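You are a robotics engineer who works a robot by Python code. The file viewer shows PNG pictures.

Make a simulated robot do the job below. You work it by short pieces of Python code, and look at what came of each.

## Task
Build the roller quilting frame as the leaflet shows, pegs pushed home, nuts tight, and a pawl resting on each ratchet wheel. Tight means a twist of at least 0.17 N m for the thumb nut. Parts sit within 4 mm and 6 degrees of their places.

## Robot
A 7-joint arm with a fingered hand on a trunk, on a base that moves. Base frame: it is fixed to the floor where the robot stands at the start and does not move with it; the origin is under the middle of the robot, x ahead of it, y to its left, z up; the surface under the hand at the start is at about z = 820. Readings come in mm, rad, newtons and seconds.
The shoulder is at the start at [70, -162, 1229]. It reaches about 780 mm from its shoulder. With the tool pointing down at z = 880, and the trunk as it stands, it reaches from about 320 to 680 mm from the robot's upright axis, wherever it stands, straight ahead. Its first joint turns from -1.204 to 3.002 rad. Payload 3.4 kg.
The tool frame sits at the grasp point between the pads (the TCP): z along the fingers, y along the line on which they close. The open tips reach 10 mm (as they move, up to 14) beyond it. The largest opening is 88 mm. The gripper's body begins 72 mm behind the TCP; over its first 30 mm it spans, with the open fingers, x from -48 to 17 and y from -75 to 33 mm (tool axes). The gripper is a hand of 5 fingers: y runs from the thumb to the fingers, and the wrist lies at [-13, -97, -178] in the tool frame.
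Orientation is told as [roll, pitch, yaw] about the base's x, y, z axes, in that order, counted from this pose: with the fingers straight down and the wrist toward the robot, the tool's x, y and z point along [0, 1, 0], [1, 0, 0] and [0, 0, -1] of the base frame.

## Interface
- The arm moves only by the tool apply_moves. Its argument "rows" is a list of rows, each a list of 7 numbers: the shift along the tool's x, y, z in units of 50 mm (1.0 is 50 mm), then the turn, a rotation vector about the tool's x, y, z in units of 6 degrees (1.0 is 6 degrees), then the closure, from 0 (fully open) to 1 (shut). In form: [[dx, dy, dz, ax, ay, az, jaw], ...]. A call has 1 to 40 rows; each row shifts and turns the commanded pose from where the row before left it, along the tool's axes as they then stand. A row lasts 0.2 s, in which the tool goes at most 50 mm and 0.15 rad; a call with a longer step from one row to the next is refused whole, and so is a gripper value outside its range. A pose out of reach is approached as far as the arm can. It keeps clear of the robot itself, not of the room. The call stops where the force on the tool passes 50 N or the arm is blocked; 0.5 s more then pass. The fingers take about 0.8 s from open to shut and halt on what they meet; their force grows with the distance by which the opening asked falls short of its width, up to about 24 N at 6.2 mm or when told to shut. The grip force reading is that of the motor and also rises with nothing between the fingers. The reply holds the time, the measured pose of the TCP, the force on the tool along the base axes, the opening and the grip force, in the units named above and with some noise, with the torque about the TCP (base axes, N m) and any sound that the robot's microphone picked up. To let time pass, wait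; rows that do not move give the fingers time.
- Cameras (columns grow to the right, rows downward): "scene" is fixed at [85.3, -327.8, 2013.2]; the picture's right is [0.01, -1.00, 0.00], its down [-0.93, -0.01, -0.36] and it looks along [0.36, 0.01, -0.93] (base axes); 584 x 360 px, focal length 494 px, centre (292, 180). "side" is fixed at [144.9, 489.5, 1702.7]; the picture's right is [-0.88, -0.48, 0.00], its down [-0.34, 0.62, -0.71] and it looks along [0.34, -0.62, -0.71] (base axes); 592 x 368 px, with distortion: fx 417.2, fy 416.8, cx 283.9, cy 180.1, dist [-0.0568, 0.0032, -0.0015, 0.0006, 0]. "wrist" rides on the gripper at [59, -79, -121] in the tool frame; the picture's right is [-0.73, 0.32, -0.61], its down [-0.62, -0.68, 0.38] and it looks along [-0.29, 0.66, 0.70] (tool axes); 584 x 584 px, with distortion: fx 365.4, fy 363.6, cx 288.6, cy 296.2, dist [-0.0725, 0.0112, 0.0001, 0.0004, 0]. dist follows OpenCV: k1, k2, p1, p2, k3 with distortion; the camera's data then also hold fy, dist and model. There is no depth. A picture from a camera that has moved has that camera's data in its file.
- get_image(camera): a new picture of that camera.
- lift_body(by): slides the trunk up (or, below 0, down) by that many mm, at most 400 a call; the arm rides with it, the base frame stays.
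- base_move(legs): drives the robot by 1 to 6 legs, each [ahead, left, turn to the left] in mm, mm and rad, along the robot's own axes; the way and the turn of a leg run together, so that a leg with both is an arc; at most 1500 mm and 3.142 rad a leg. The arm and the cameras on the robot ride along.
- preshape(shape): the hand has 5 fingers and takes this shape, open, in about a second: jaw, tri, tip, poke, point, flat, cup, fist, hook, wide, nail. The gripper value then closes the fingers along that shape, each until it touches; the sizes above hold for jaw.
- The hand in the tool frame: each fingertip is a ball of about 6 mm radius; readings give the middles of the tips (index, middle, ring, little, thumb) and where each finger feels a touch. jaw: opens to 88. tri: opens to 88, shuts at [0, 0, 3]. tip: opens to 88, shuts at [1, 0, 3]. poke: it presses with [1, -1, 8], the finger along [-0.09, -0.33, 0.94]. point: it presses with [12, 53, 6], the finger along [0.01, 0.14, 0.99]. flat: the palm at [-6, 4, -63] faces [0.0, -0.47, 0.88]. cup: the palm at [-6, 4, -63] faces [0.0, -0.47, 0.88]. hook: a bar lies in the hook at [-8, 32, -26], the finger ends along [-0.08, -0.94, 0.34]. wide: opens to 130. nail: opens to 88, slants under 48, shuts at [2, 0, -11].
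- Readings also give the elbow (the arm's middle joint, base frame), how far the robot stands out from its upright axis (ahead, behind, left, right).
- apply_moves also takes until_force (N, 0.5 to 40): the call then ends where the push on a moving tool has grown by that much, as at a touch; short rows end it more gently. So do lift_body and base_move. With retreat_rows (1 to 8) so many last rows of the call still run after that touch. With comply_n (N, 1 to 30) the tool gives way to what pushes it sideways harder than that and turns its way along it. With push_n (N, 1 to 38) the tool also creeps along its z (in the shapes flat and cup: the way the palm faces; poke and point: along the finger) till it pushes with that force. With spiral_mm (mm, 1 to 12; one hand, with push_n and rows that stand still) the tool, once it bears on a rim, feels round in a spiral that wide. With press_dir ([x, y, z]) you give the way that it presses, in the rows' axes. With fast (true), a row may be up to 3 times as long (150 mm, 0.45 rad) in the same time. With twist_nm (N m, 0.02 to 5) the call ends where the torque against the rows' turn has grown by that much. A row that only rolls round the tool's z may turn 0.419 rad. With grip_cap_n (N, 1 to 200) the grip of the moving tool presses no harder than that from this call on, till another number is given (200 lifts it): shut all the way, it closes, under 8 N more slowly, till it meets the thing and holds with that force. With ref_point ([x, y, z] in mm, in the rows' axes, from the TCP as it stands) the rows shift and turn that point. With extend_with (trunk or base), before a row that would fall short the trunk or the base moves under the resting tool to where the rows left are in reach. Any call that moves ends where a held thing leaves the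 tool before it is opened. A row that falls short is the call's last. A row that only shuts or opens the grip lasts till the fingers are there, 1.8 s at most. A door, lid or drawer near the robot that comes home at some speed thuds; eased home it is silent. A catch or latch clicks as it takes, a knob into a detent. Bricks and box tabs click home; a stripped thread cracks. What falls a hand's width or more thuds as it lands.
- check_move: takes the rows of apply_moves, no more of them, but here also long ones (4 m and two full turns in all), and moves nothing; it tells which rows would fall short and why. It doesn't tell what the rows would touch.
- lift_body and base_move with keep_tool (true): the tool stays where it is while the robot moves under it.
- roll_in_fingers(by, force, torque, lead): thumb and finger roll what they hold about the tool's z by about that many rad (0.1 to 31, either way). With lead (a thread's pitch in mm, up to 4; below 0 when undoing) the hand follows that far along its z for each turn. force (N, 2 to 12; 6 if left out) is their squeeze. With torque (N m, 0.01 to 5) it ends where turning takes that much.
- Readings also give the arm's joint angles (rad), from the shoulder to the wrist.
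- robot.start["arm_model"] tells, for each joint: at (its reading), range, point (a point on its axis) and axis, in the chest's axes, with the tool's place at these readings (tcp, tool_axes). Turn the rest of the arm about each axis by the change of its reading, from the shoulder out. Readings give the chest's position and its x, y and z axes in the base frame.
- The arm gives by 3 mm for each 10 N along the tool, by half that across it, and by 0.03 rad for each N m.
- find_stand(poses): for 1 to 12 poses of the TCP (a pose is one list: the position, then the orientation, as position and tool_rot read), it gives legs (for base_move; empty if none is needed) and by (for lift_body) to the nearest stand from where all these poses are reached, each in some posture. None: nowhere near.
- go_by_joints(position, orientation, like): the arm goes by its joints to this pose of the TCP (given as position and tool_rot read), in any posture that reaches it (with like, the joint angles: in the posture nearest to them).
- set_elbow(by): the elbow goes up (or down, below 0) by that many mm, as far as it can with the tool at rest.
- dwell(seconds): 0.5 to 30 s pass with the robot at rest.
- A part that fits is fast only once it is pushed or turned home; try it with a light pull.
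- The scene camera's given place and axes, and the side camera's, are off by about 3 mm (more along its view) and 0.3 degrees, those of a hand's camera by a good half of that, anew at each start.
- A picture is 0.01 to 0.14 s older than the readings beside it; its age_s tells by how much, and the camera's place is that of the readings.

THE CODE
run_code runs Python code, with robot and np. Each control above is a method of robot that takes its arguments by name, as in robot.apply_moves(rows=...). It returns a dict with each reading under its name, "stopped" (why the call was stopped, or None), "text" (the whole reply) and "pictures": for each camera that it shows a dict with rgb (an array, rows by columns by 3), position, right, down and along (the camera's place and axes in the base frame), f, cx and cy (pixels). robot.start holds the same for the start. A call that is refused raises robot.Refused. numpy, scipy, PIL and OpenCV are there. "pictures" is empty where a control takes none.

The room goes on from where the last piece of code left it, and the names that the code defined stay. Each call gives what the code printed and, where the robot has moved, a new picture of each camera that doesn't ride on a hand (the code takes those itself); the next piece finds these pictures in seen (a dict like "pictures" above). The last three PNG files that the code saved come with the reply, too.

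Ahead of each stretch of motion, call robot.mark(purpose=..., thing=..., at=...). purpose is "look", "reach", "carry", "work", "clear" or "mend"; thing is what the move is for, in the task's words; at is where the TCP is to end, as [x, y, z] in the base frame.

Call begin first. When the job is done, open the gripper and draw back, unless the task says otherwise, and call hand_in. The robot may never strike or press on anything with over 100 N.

Request:
begin()

```text
The code runs in /workdir/runs/start0.
time: 0.0
position: [388.6, -385.6, 1155.1]
tool_rot: [0.001, 0.001, 0.001]
wrist_force: [-0.5, 0.2, 0.5]
wrist_torque: [0.01, -0.03, 0.0]
width: 87.8
grip_force: 0.1
shape: jaw
fingertips: [[5.4, 47.8, 2.2], [-9.2, 49.7, 2.9], [-23.3, 50.4, 0.7], [-35.9, 48.3, -15.8], [0.1, -49.4, 1.2]]
joint angles: [-0.916, 1.459, 1.379, 2.084, 1.478, -1.412, 0.408]
elbow: [68.1, -471.8, 1218.7]
trunk travel left (down, up): [-715.0, 225.0]
robot x, y, heading: [-1.1, -2.6, -0.004]
stands out: [453.0, 261.0, 261.0, 536.0]
chest position: [-0.9, -2.4, 1229.0]
chest axes: [[1.0, 0.0, 0.0001], [0.0, 1.0, 0.0025], [-0.0001, -0.0025, 1.0]]
at 0 s; pictures: scene, side
```

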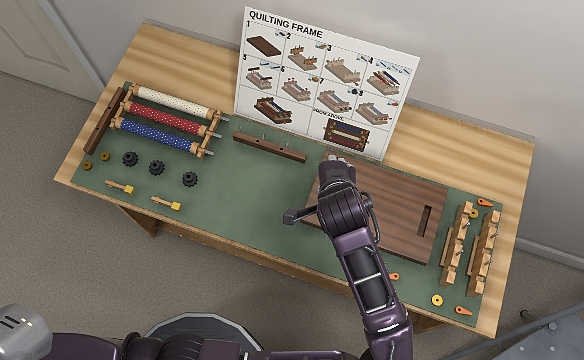

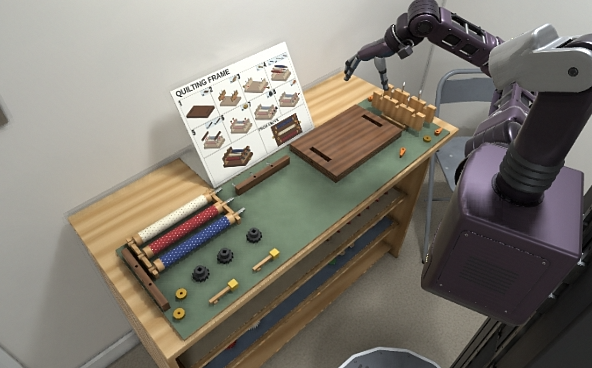

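```python
from PIL import Image
import json
print(robot.start.keys())
for k,v in robot.start.items():
    if k not in('pictures','text'): print(k,v)
for c in ['scene','side','wrist']:
    r=robot.get_image(camera=c)
    p=r['pictures'][c]
    print({k:v for k,v in p.items() if k!='rgb'})
    im=Image.fromarray(p['rgb']); im=im.resize((im.width*3,im.height*3) if c!='wrist' else (im.width*2,im.height*2),Image.LANCZOS); im.save(c+'.png')
print(r.keys())
```

```text
dict_keys(['stopped', 'text', 'time', 'position', 'tool_rot', 'wrist_force', 'wrist_torque', 'width', 'grip_force', 'shape', 'fingertips', 'joint angles', 'elbow', 'trunk travel left (down, up)', 'robot x, y, heading', 'stands out', 'chest position', 'chest axes', 'pictures', 'arm_model'])
stopped None
time 0.0
position [388.6, -385.6, 1155.1]
tool_rot [0.001, 0.001, 0.001]
wrist_force [-0.5, 0.2, 0.5]
wrist_torque [0.01, -0.03, 0.0]
width 87.8
grip_force 0.1
shape jaw
fingertips [[5.4, 47.8, 2.2], [-9.2, 49.7, 2.9], [-23.3, 50.4, 0.7], [-35.9, 48.3, -15.8], [0.1, -49.4, 1.2]]
joint angles [-0.916, 1.459, 1.379, 2.084, 1.478, -1.412, 0.408]
elbow [68.1, -471.8, 1218.7]
trunk travel left (down, up) [-715.0, 225.0]
robot x, y, heading [-1.1, -2.6, -0.004]
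stands out [453.0, 261.0, 261.0, 536.0]
chest position [-0.9, -2.4, 1229.0]
chest axes [[1.0, 0.0, 0.0001], [0.0, 1.0, 0.0025], [-0.0001, -0.0025, 1.0]]
arm_model {'at': [-0.91665, 1.45979, 1.37933, 2.08357, 1.47794, -1.41215, 0.40841], 'range': [[-1.15192, 2.96706], [-0.40143, 2.56563], [-2.56563, 2.56563], [0.03491, 2.51327], [-2.86234, 2.86234], [-1.41372, 1.41372], [-3.00197, 3.00197]], 'point': [[70.1, -92.1, 0.2], [70.1, -158.6, 0.4], [61.9, -250.8, -5.6], [68.3, -468.8, -7.1], [147.0, -462.1, 32.4], [292.3, -392.2, 106.6], [325.4, -392.4, 62.6]], 'axis': [[0.0, -1.0, 0.0025], [-0.6084, 0.002, 0.7937], [-0.088, -0.994, -0.065], [-0.4471, -0.0189, 0.8943], [0.8188, 0.3938, 0.4177], [0.3171, -0.9168, 0.2428], [0.6019, -0.0033, -0.7986]], 'slides': [False, False, False, False, False, False, False], 'tcp': [389.2, -380.3, -71.3], 'tool_axes': [[0.0, 1.0, -0.0041], [1.0, 0.0, 0.0001], [0.0001, -0.0041, -1.0]]}
{'position': array([  85.3, -327.8, 2013.2]), 'right': array([ 0.015 , -0.9999,  0.    ]), 'down': array([-0.9334, -0.014 , -0.3586]), 'along': array([ 0.3586,  0.0054, -0.9335]), 'f': 494.5, 'cx': 292.0, 'cy': 180.0, 'age_s': 0.07}
{'position': array([ 144.9,  489.5, 1702.7]), 'right': array([-0.8794, -0.4761,  0.    ]), 'down': array([-0.3365,  0.6214, -0.7075]), 'along': array([ 0.3369, -0.6222, -0.7067]), 'f': 417.2, 'cx': 283.9, 'cy': 180.1, 'fy': 416.8, 'dist': array([-0.0568,  0.0032, -0.0015,  0.0006,  0.    ]), 'model': 'radial', 'age_s': 0.084}
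{'position': array([ 309.8, -325.6, 1276.3]), 'right': array([ 0.3219, -0.7261,  0.6076]), 'down': array([-0.6815, -0.6232, -0.3837]), 'along': array([ 0.6572, -0.2905, -0.6955]), 'f': 365.4, 'cx': 288.6, 'cy': 296.2, 'fy': 363.6, 'dist': array([-0.0725,  0.0112,  0.0001,  0.0004,  0.    ]), 'model': 'radial', 'age_s': 0.086}
dict_keys(['stopped', 'text', 'taken', 'pictures'])
at 0 s; pictures: scene.png, side.png, wrist.png
```

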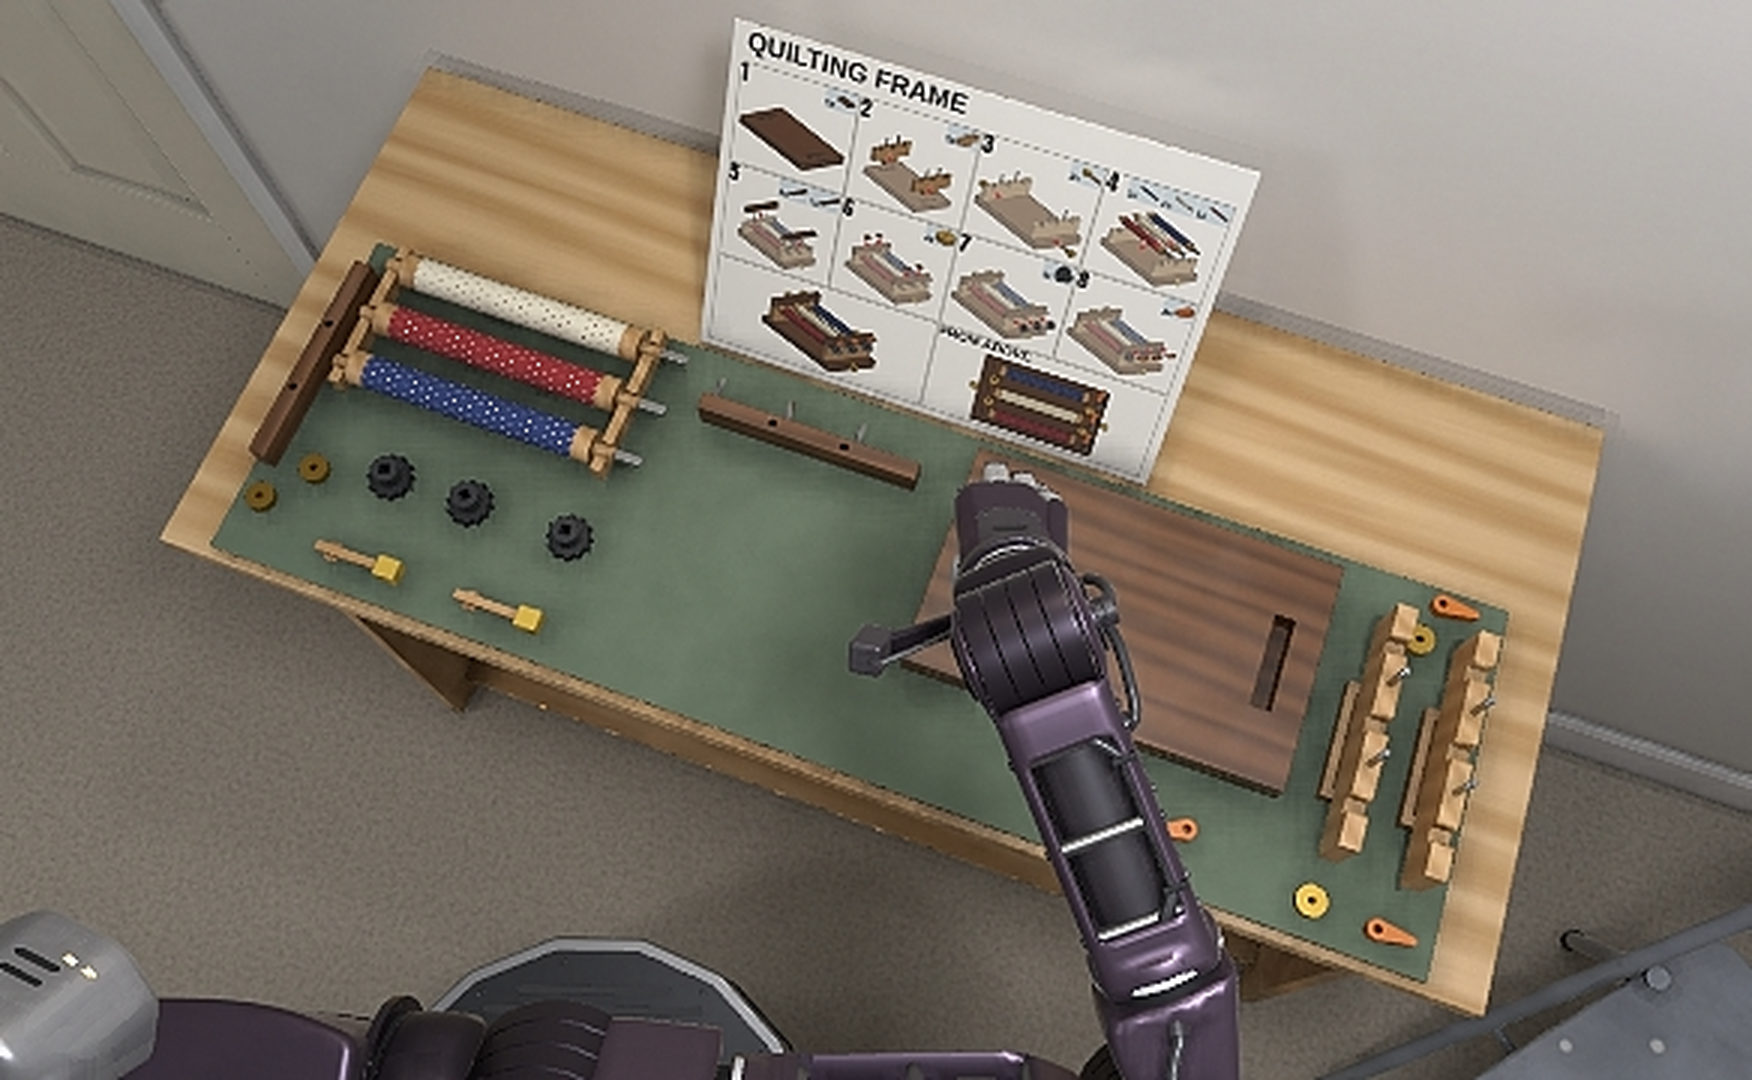

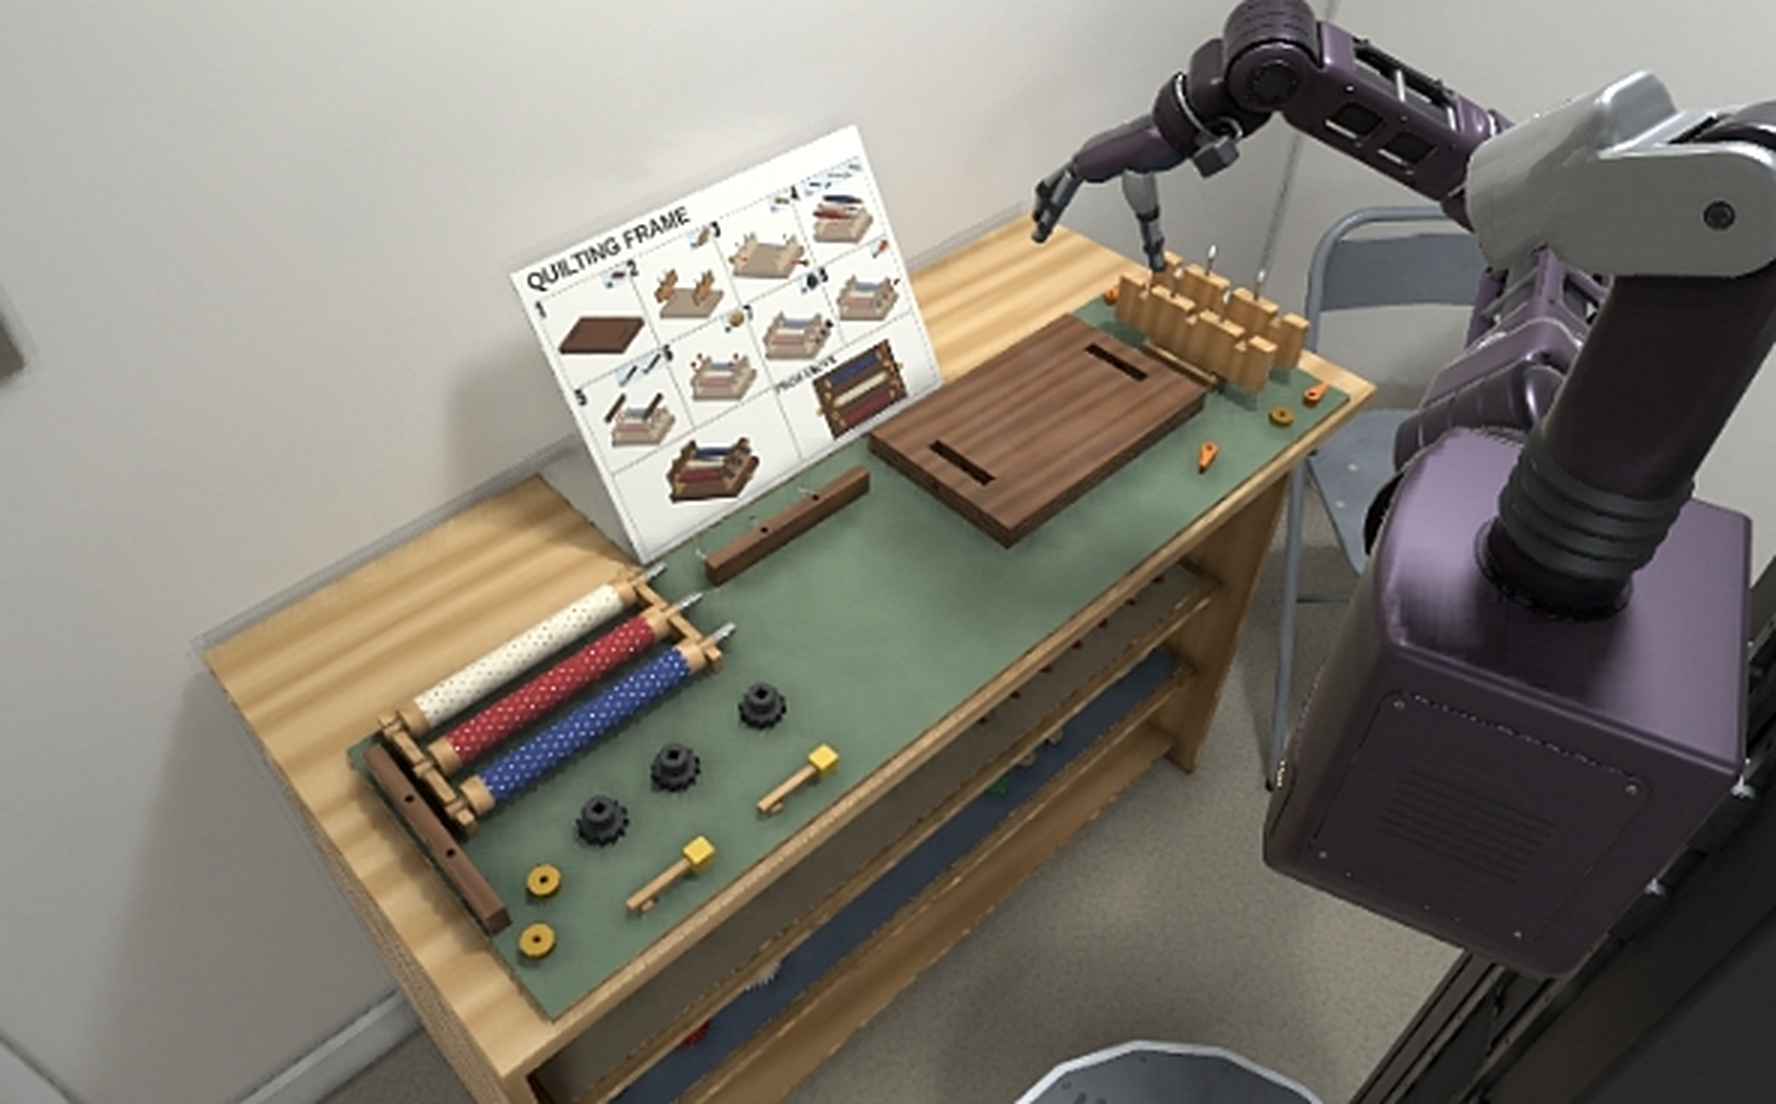

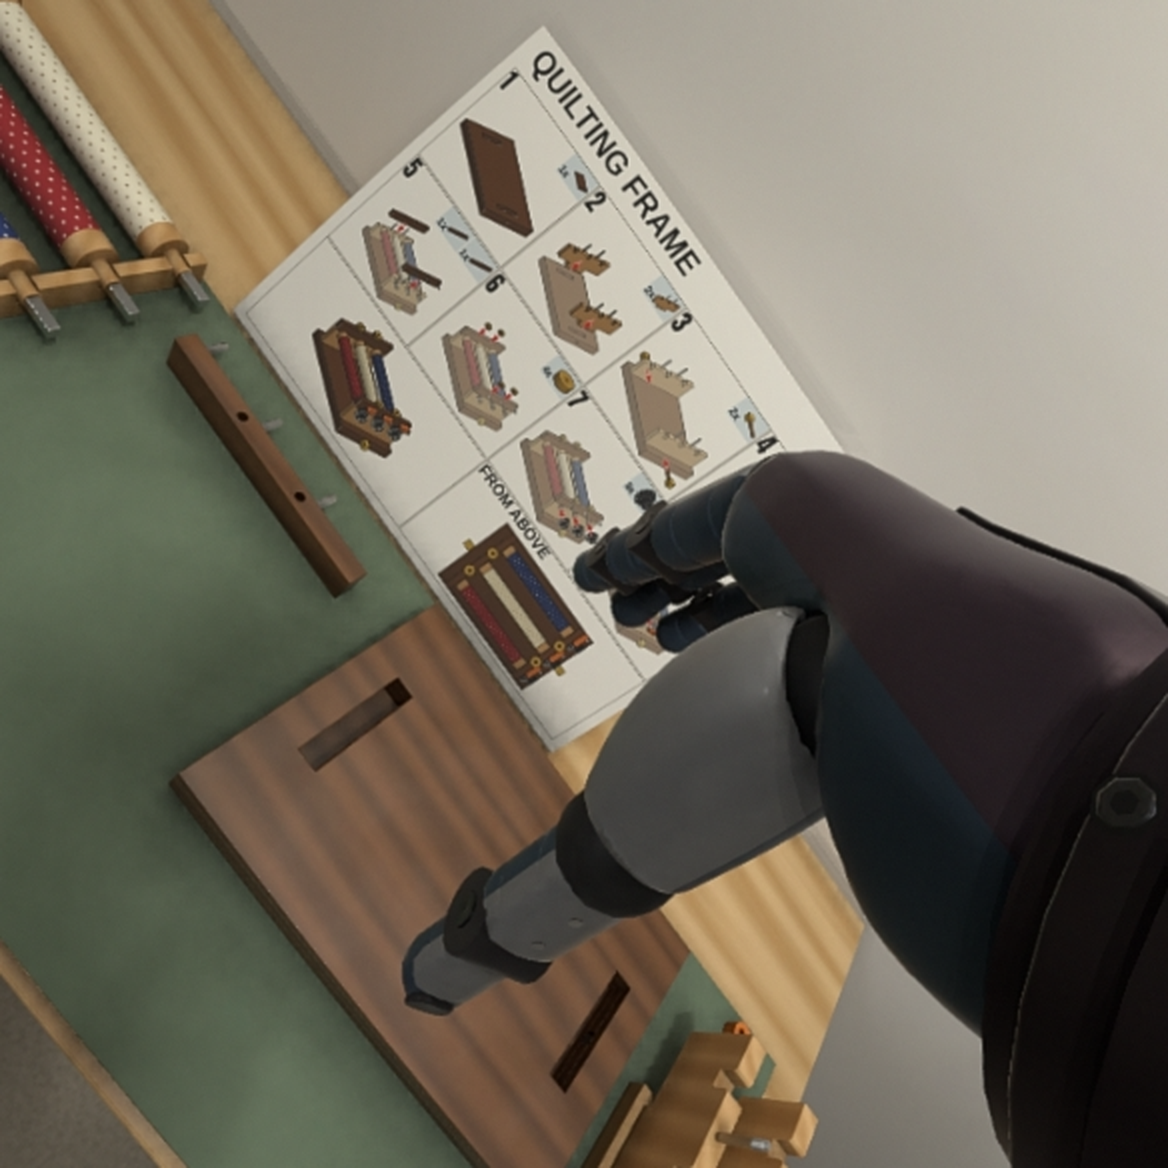

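```python
import cv2
from scipy.spatial.transform import Rotation as Rot
def snap(c,n=1):
    acc=None
    for i in range(n):
        p=robot.get_image(camera=c)['pictures'][c]
        a=p['rgb'].astype(np.float32)
        acc=a if acc is None else acc+a
    p=dict(p); p['rgb']=np.clip(acc/n,0,255).astype(np.uint8); p['rgbf']=acc/n
    return p
def Kd(p):
    K=np.array([[p['f'],0,p['cx']],[0,p.get('fy',p['f']),p['cy']],[0,0,1.]])
    d=np.array(p.get('dist',np.zeros(5)),float)
    return K,d
def camR(p):
    R=np.array([p['right'],p['down'],p['along']],float)
    u,s,vt=np.linalg.svd(R); return u@vt
def proj(p,X):
    X=np.atleast_2d(np.array(X,float)); K,d=Kd(p); R=camR(p)
    Xc=(X-p['position'])@R.T
    uv,_=cv2.projectPoints(Xc.reshape(-1,1,3),np.zeros(3),np.zeros(3),K,d)
    return uv.reshape(-1,2)
def ray(p,uv):
    K,d=Kd(p); R=camR(p)
    n=cv2.undistortPointsIter(np.array(uv,float).reshape(-1,1,2),K,d,None,None,(cv2.TERM_CRITERIA_COUNT|cv2.TERM_CRITERIA_EPS,50,1e-9)).reshape(-1,2)
    v=np.c_[n,np.ones(len(n))]@R
    return v/np.linalg.norm(v,axis=1,keepdims=True)
def onz(p,uv,z):
    v=ray(p,uv); t=(z-p['position'][2])/v[:,2]
    return p['position']+v*t[:,None]
def tri(obs):
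    A=np.zeros((3,3)); b=np.zeros(3)
    for p,uv in obs:
        v=ray(p,uv)[0]; M=np.eye(3)-np.outer(v,v); A+=M; b+=M@p['position']
    X=np.linalg.solve(A,b)
    return X,[np.round(proj(p,X)[0]-np.array(uv),2) for p,uv in obs]
def crop(p,x0,y0,x1,y1,s,name,grid=True,gamma=1.0):
    a=p['rgbf'] if 'rgbf' in p else p['rgb'].astype(np.float32)
    W=int((x1-x0)*s);H=int((y1-y0)*s)
    M=np.array([[s,0,-x0*s],[0,s,-y0*s]],float)
    im=cv2.warpAffine(a,M,(W,H),flags=cv2.INTER_CUBIC)
    im=(np.clip(im/255,0,1)**gamma*255).astype(np.uint8).copy()
    if grid:
        st=10 if (x1-x0)<160 else (20 if (x1-x0)<330 else 50)
        for x in range(int(np.ceil(x0/st))*st,int(x1),st):
            cv2.line(im,(int((x-x0)*s),0),(int((x-x0)*s),8),(255,255,0),1); cv2.putText(im,str(x),(int((x-x0)*s)+2,20),0,0.45,(255,255,0),1)
        for y in range(int(np.ceil(y0/st))*st,int(y1),st):
            cv2.line(im,(0,int((y-y0)*s)),(8,int((y-y0)*s)),(255,255,0),1); cv2.putText(im,str(y),(10,int((y-y0)*s)+5),0,0.45,(255,255,0),1)
    if name: Image.fromarray(im).save(name)
    return im
S0=snap('scene',12); D0=snap('side',12); W0=snap('wrist',12)
def rect(p,corners,W,H,name):
    K,d=Kd(p)
    c=np.array(corners,float)
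    cu=cv2.undistortPoints(c.reshape(-1,1,2),K,d).reshape(-1,2)
    Hm=cv2.getPerspectiveTransform(np.float32([[0,0],[W,0],[W,H],[0,H]]),cu.astype(np.float32))
    gx,gy=np.meshgrid(np.arange(W),np.arange(H))
    q=np.stack([gx,gy,np.ones_like(gx)],-1).reshape(-1,3)@Hm.T; q=q/q[:,2:]
    r2=q[:,0]**2+q[:,1]**2; f=1+d[0]*r2+d[1]*r2**2
    u=(q[:,0]*f*K[0,0]+K[0,2]).reshape(H,W).astype(np.float32); v=(q[:,1]*f*K[1,1]+K[1,2]).reshape(H,W).astype(np.float32)
    im=cv2.remap(p['rgbf'],u,v,cv2.INTER_LANCZOS4)
    im=np.clip(im,0,255).astype(np.uint8)
    if name: Image.fromarray(im).save(name)
    return im
rect(S0,[[245.3,5.8],[420,57],[382,161],[233.5,112.5]],1600,1200,'l1.png')
print(tri([(S0,[245.3,5.8]),(D0,[170,90.5])]),tri([(S0,[420,57]),(D0,[285,41])]),tri([(S0,[233.5,112.5]),(D0,[213,187])]),tri([(S0,[382,161]),(D0,[314,128])]))
```

```text
(array([ 871.80786918, -207.78017866, 1086.12207843]), [array([0.1 , 0.48]), array([-0.32, -0.26])]) (array([ 733.97943365, -601.63233832, 1088.06013085]), [array([0.08, 1.1 ]), array([-0.6 , -0.48])]) (array([ 734.24943414, -159.33928323,  824.8861119 ]), [array([0.06, 0.51]), array([-0.39, -0.26])]) (array([ 596.25052854, -555.4950647 ,  823.70651778]), [array([0.05, 0.96]), array([-0.62, -0.39])])
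at 0 s; pictures: l1.png
```

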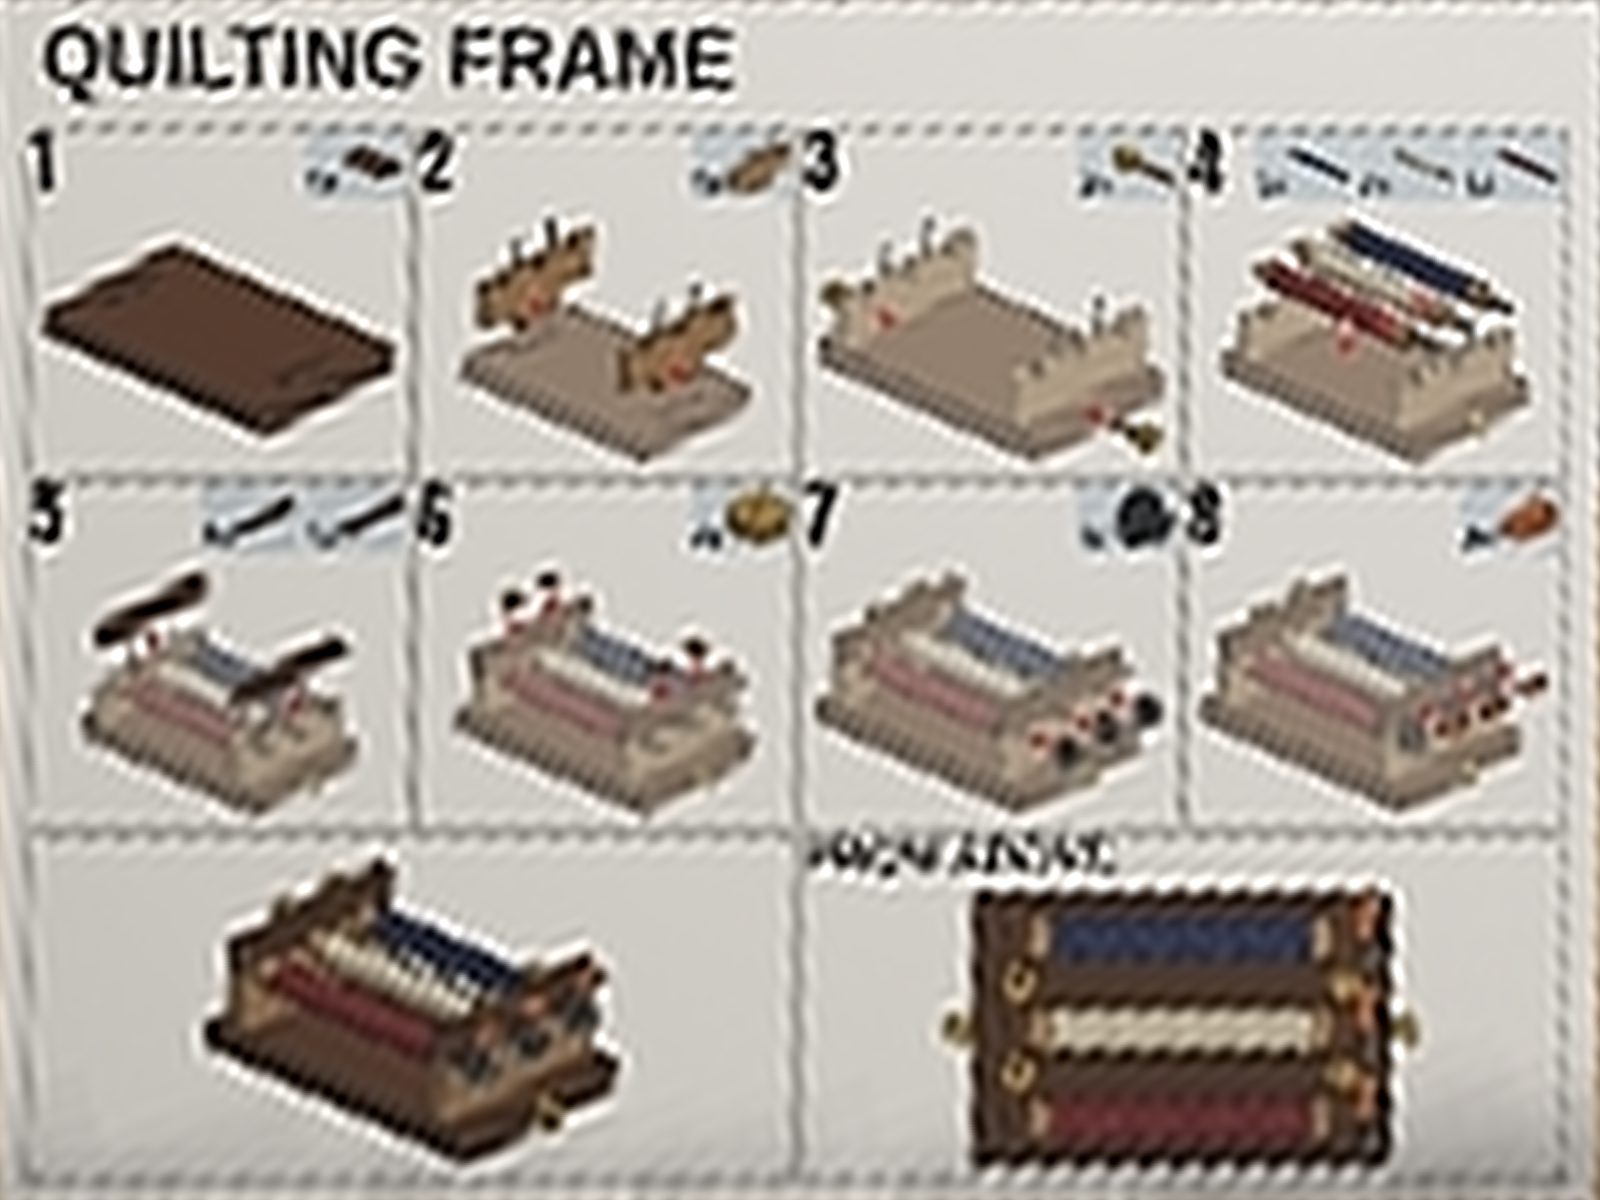

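```python
LC=np.array([[871.8,-207.8,1086.1],[734,-601.6,1088],[596.3,-555.5,823.7],[734.2,-159.3,824.9]])
def leaf(p,name,u0=0,v0=0,u1=1,v1=1,W=1600):
    H=int(W*(v1-v0)/(u1-u0)*300/420)
    gu,gv=np.meshgrid(np.linspace(u0,u1,W),np.linspace(v0,v1,H))
    X=(LC[0]*((1-gu)*(1-gv))[...,None]+LC[1]*(gu*(1-gv))[...,None]+LC[2]*(gu*gv)[...,None]+LC[3]*((1-gu)*gv)[...,None])
    return samp(p,X,name)
def fproj(p,X):
    K,d=Kd(p); R=camR(p); Xc=(X-p['position'])@R.T
    x=Xc[...,0]/Xc[...,2]; y=Xc[...,1]/Xc[...,2]; r2=x*x+y*y
    f=1+d[0]*r2+d[1]*r2*r2+d[4]*r2**3
    xd=x*f+2*d[2]*x*y+d[3]*(r2+2*x*x); yd=y*f+d[2]*(r2+2*y*y)+2*d[3]*x*y
    u=K[0,0]*xd+K[0,2]; v=K[1,1]*yd+K[1,2]
    bad=(Xc[...,2]<=0)|(r2>2.5)
    return np.where(bad,-50,u),np.where(bad,-50,v)
def samp(p,X,name=None):
    u,v=fproj(p,X)
    im=cv2.remap(p['rgbf'] if 'rgbf' in p else p['rgb'].astype(np.float32),u.astype(np.float32),v.astype(np.float32),cv2.INTER_CUBIC)
    im=np.clip(im,0,255).astype(np.uint8)
    if name: Image.fromarray(im).save(name)
    return im
leaf(W0,'l2.png')
crop(S0,410,180,520,340,8,'a.png')
crop(D0,340,70,470,170,10,'b.png')
```

```text
at 0 s; pictures: l2.png, a.png, b.png
```

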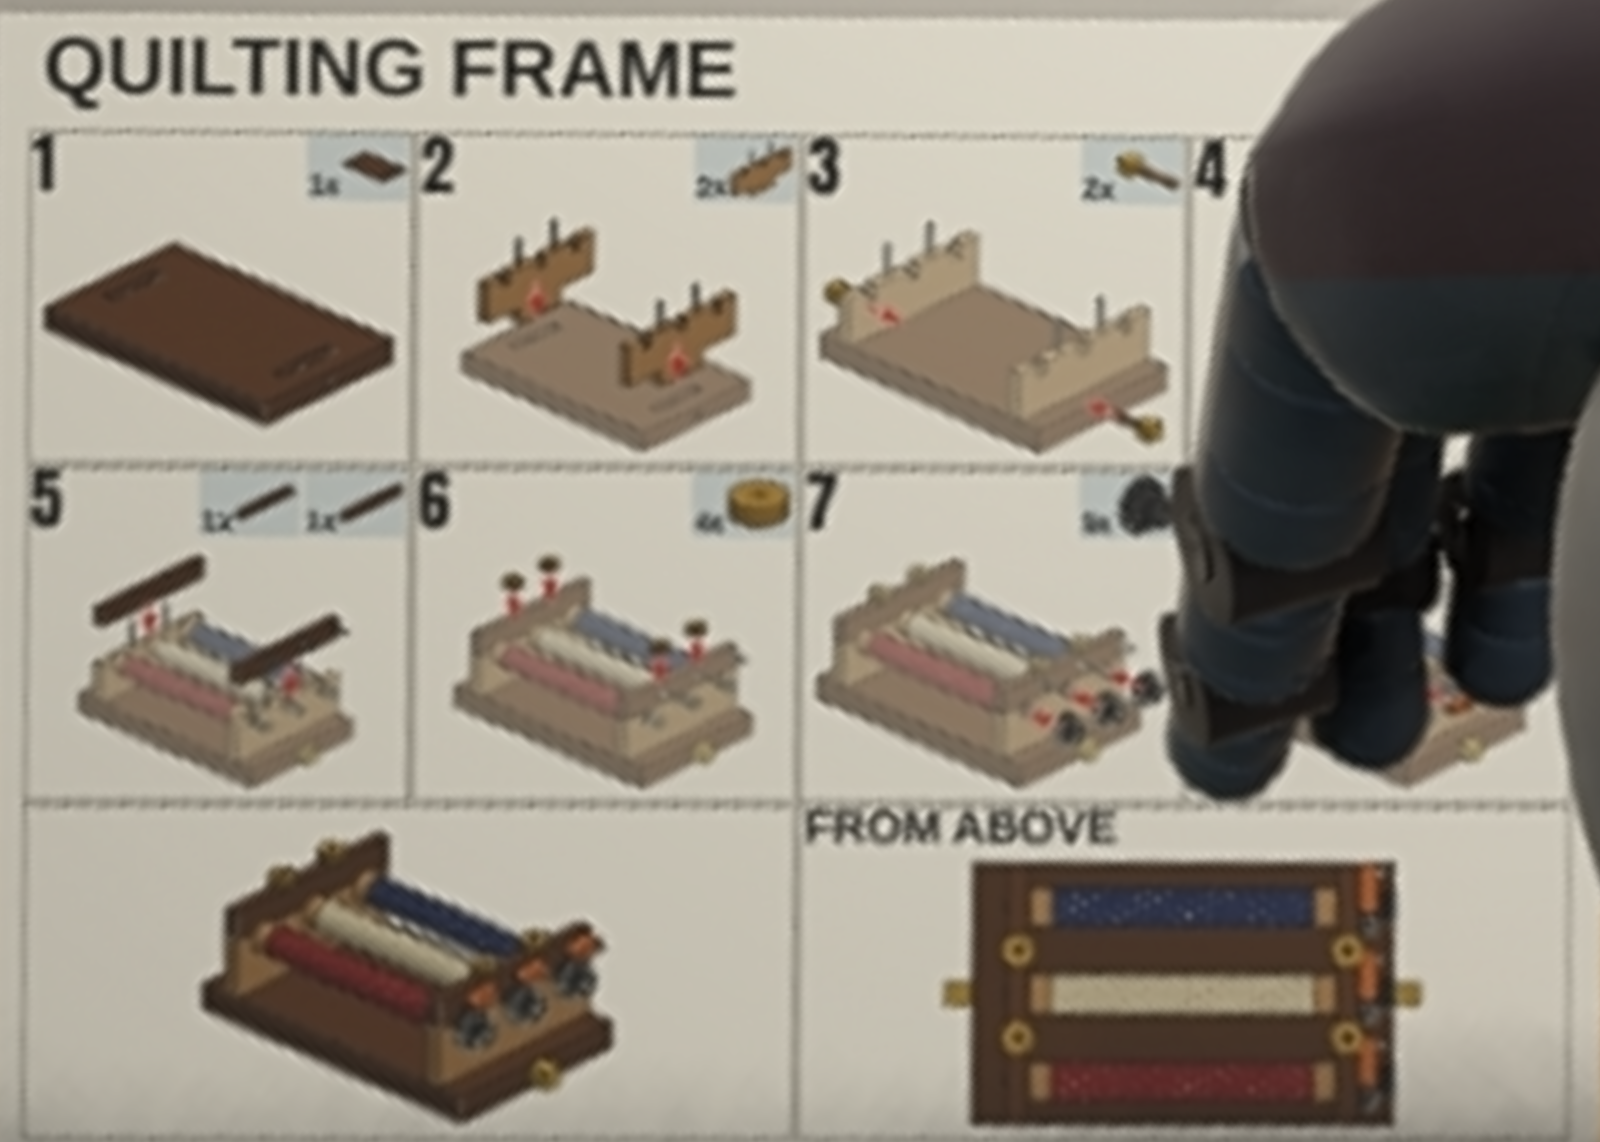

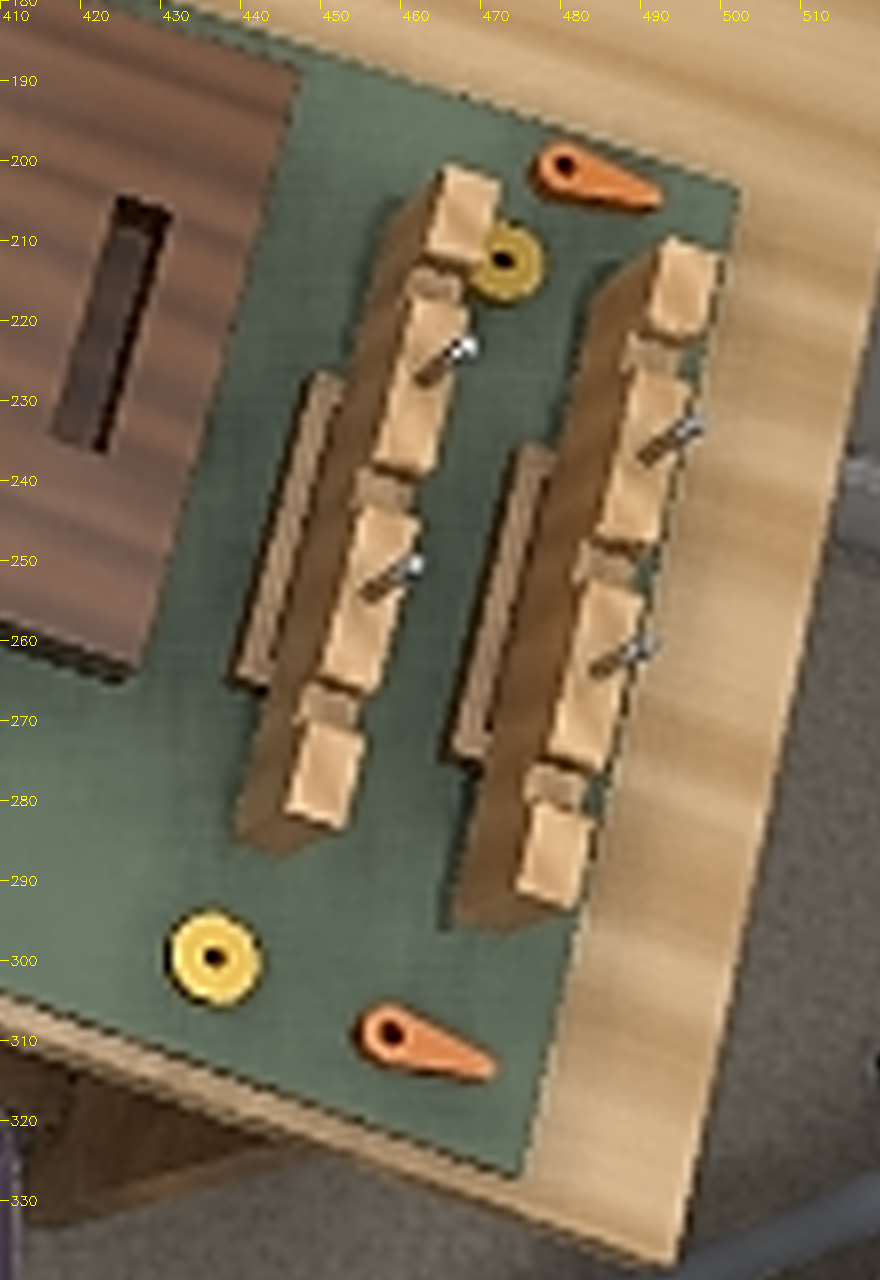

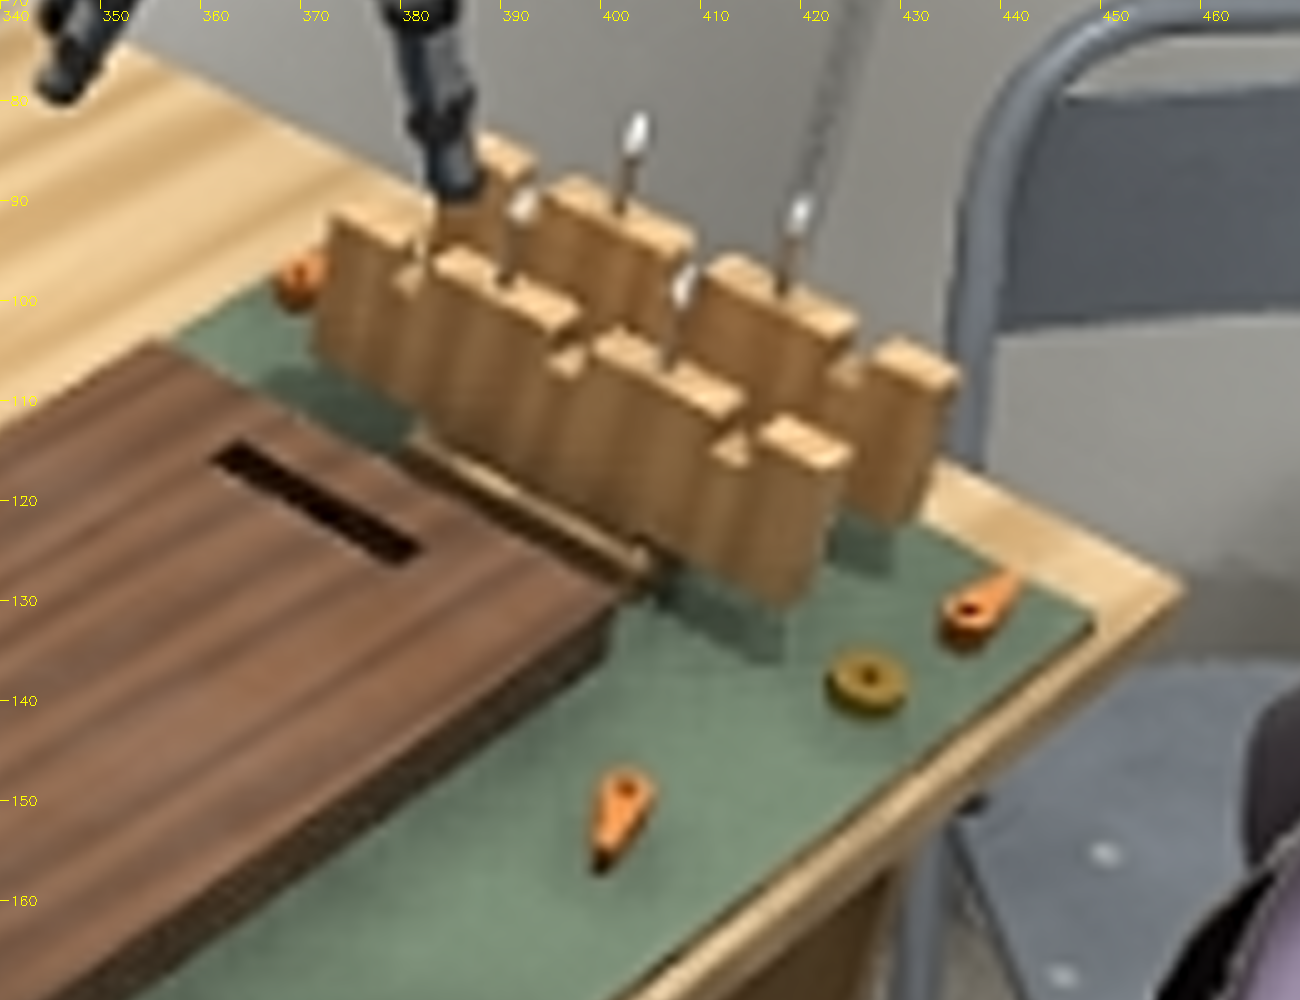

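```python
crop(S0,70,70,320,225,6.4,'a.png')
crop(D0,105,140,305,345,7,'b.png')
leaf(W0,'l2.png',0.05,0.66,0.95,1.0,1800);
```

```text
at 0 s; pictures: a.png, b.png, l2.png
```

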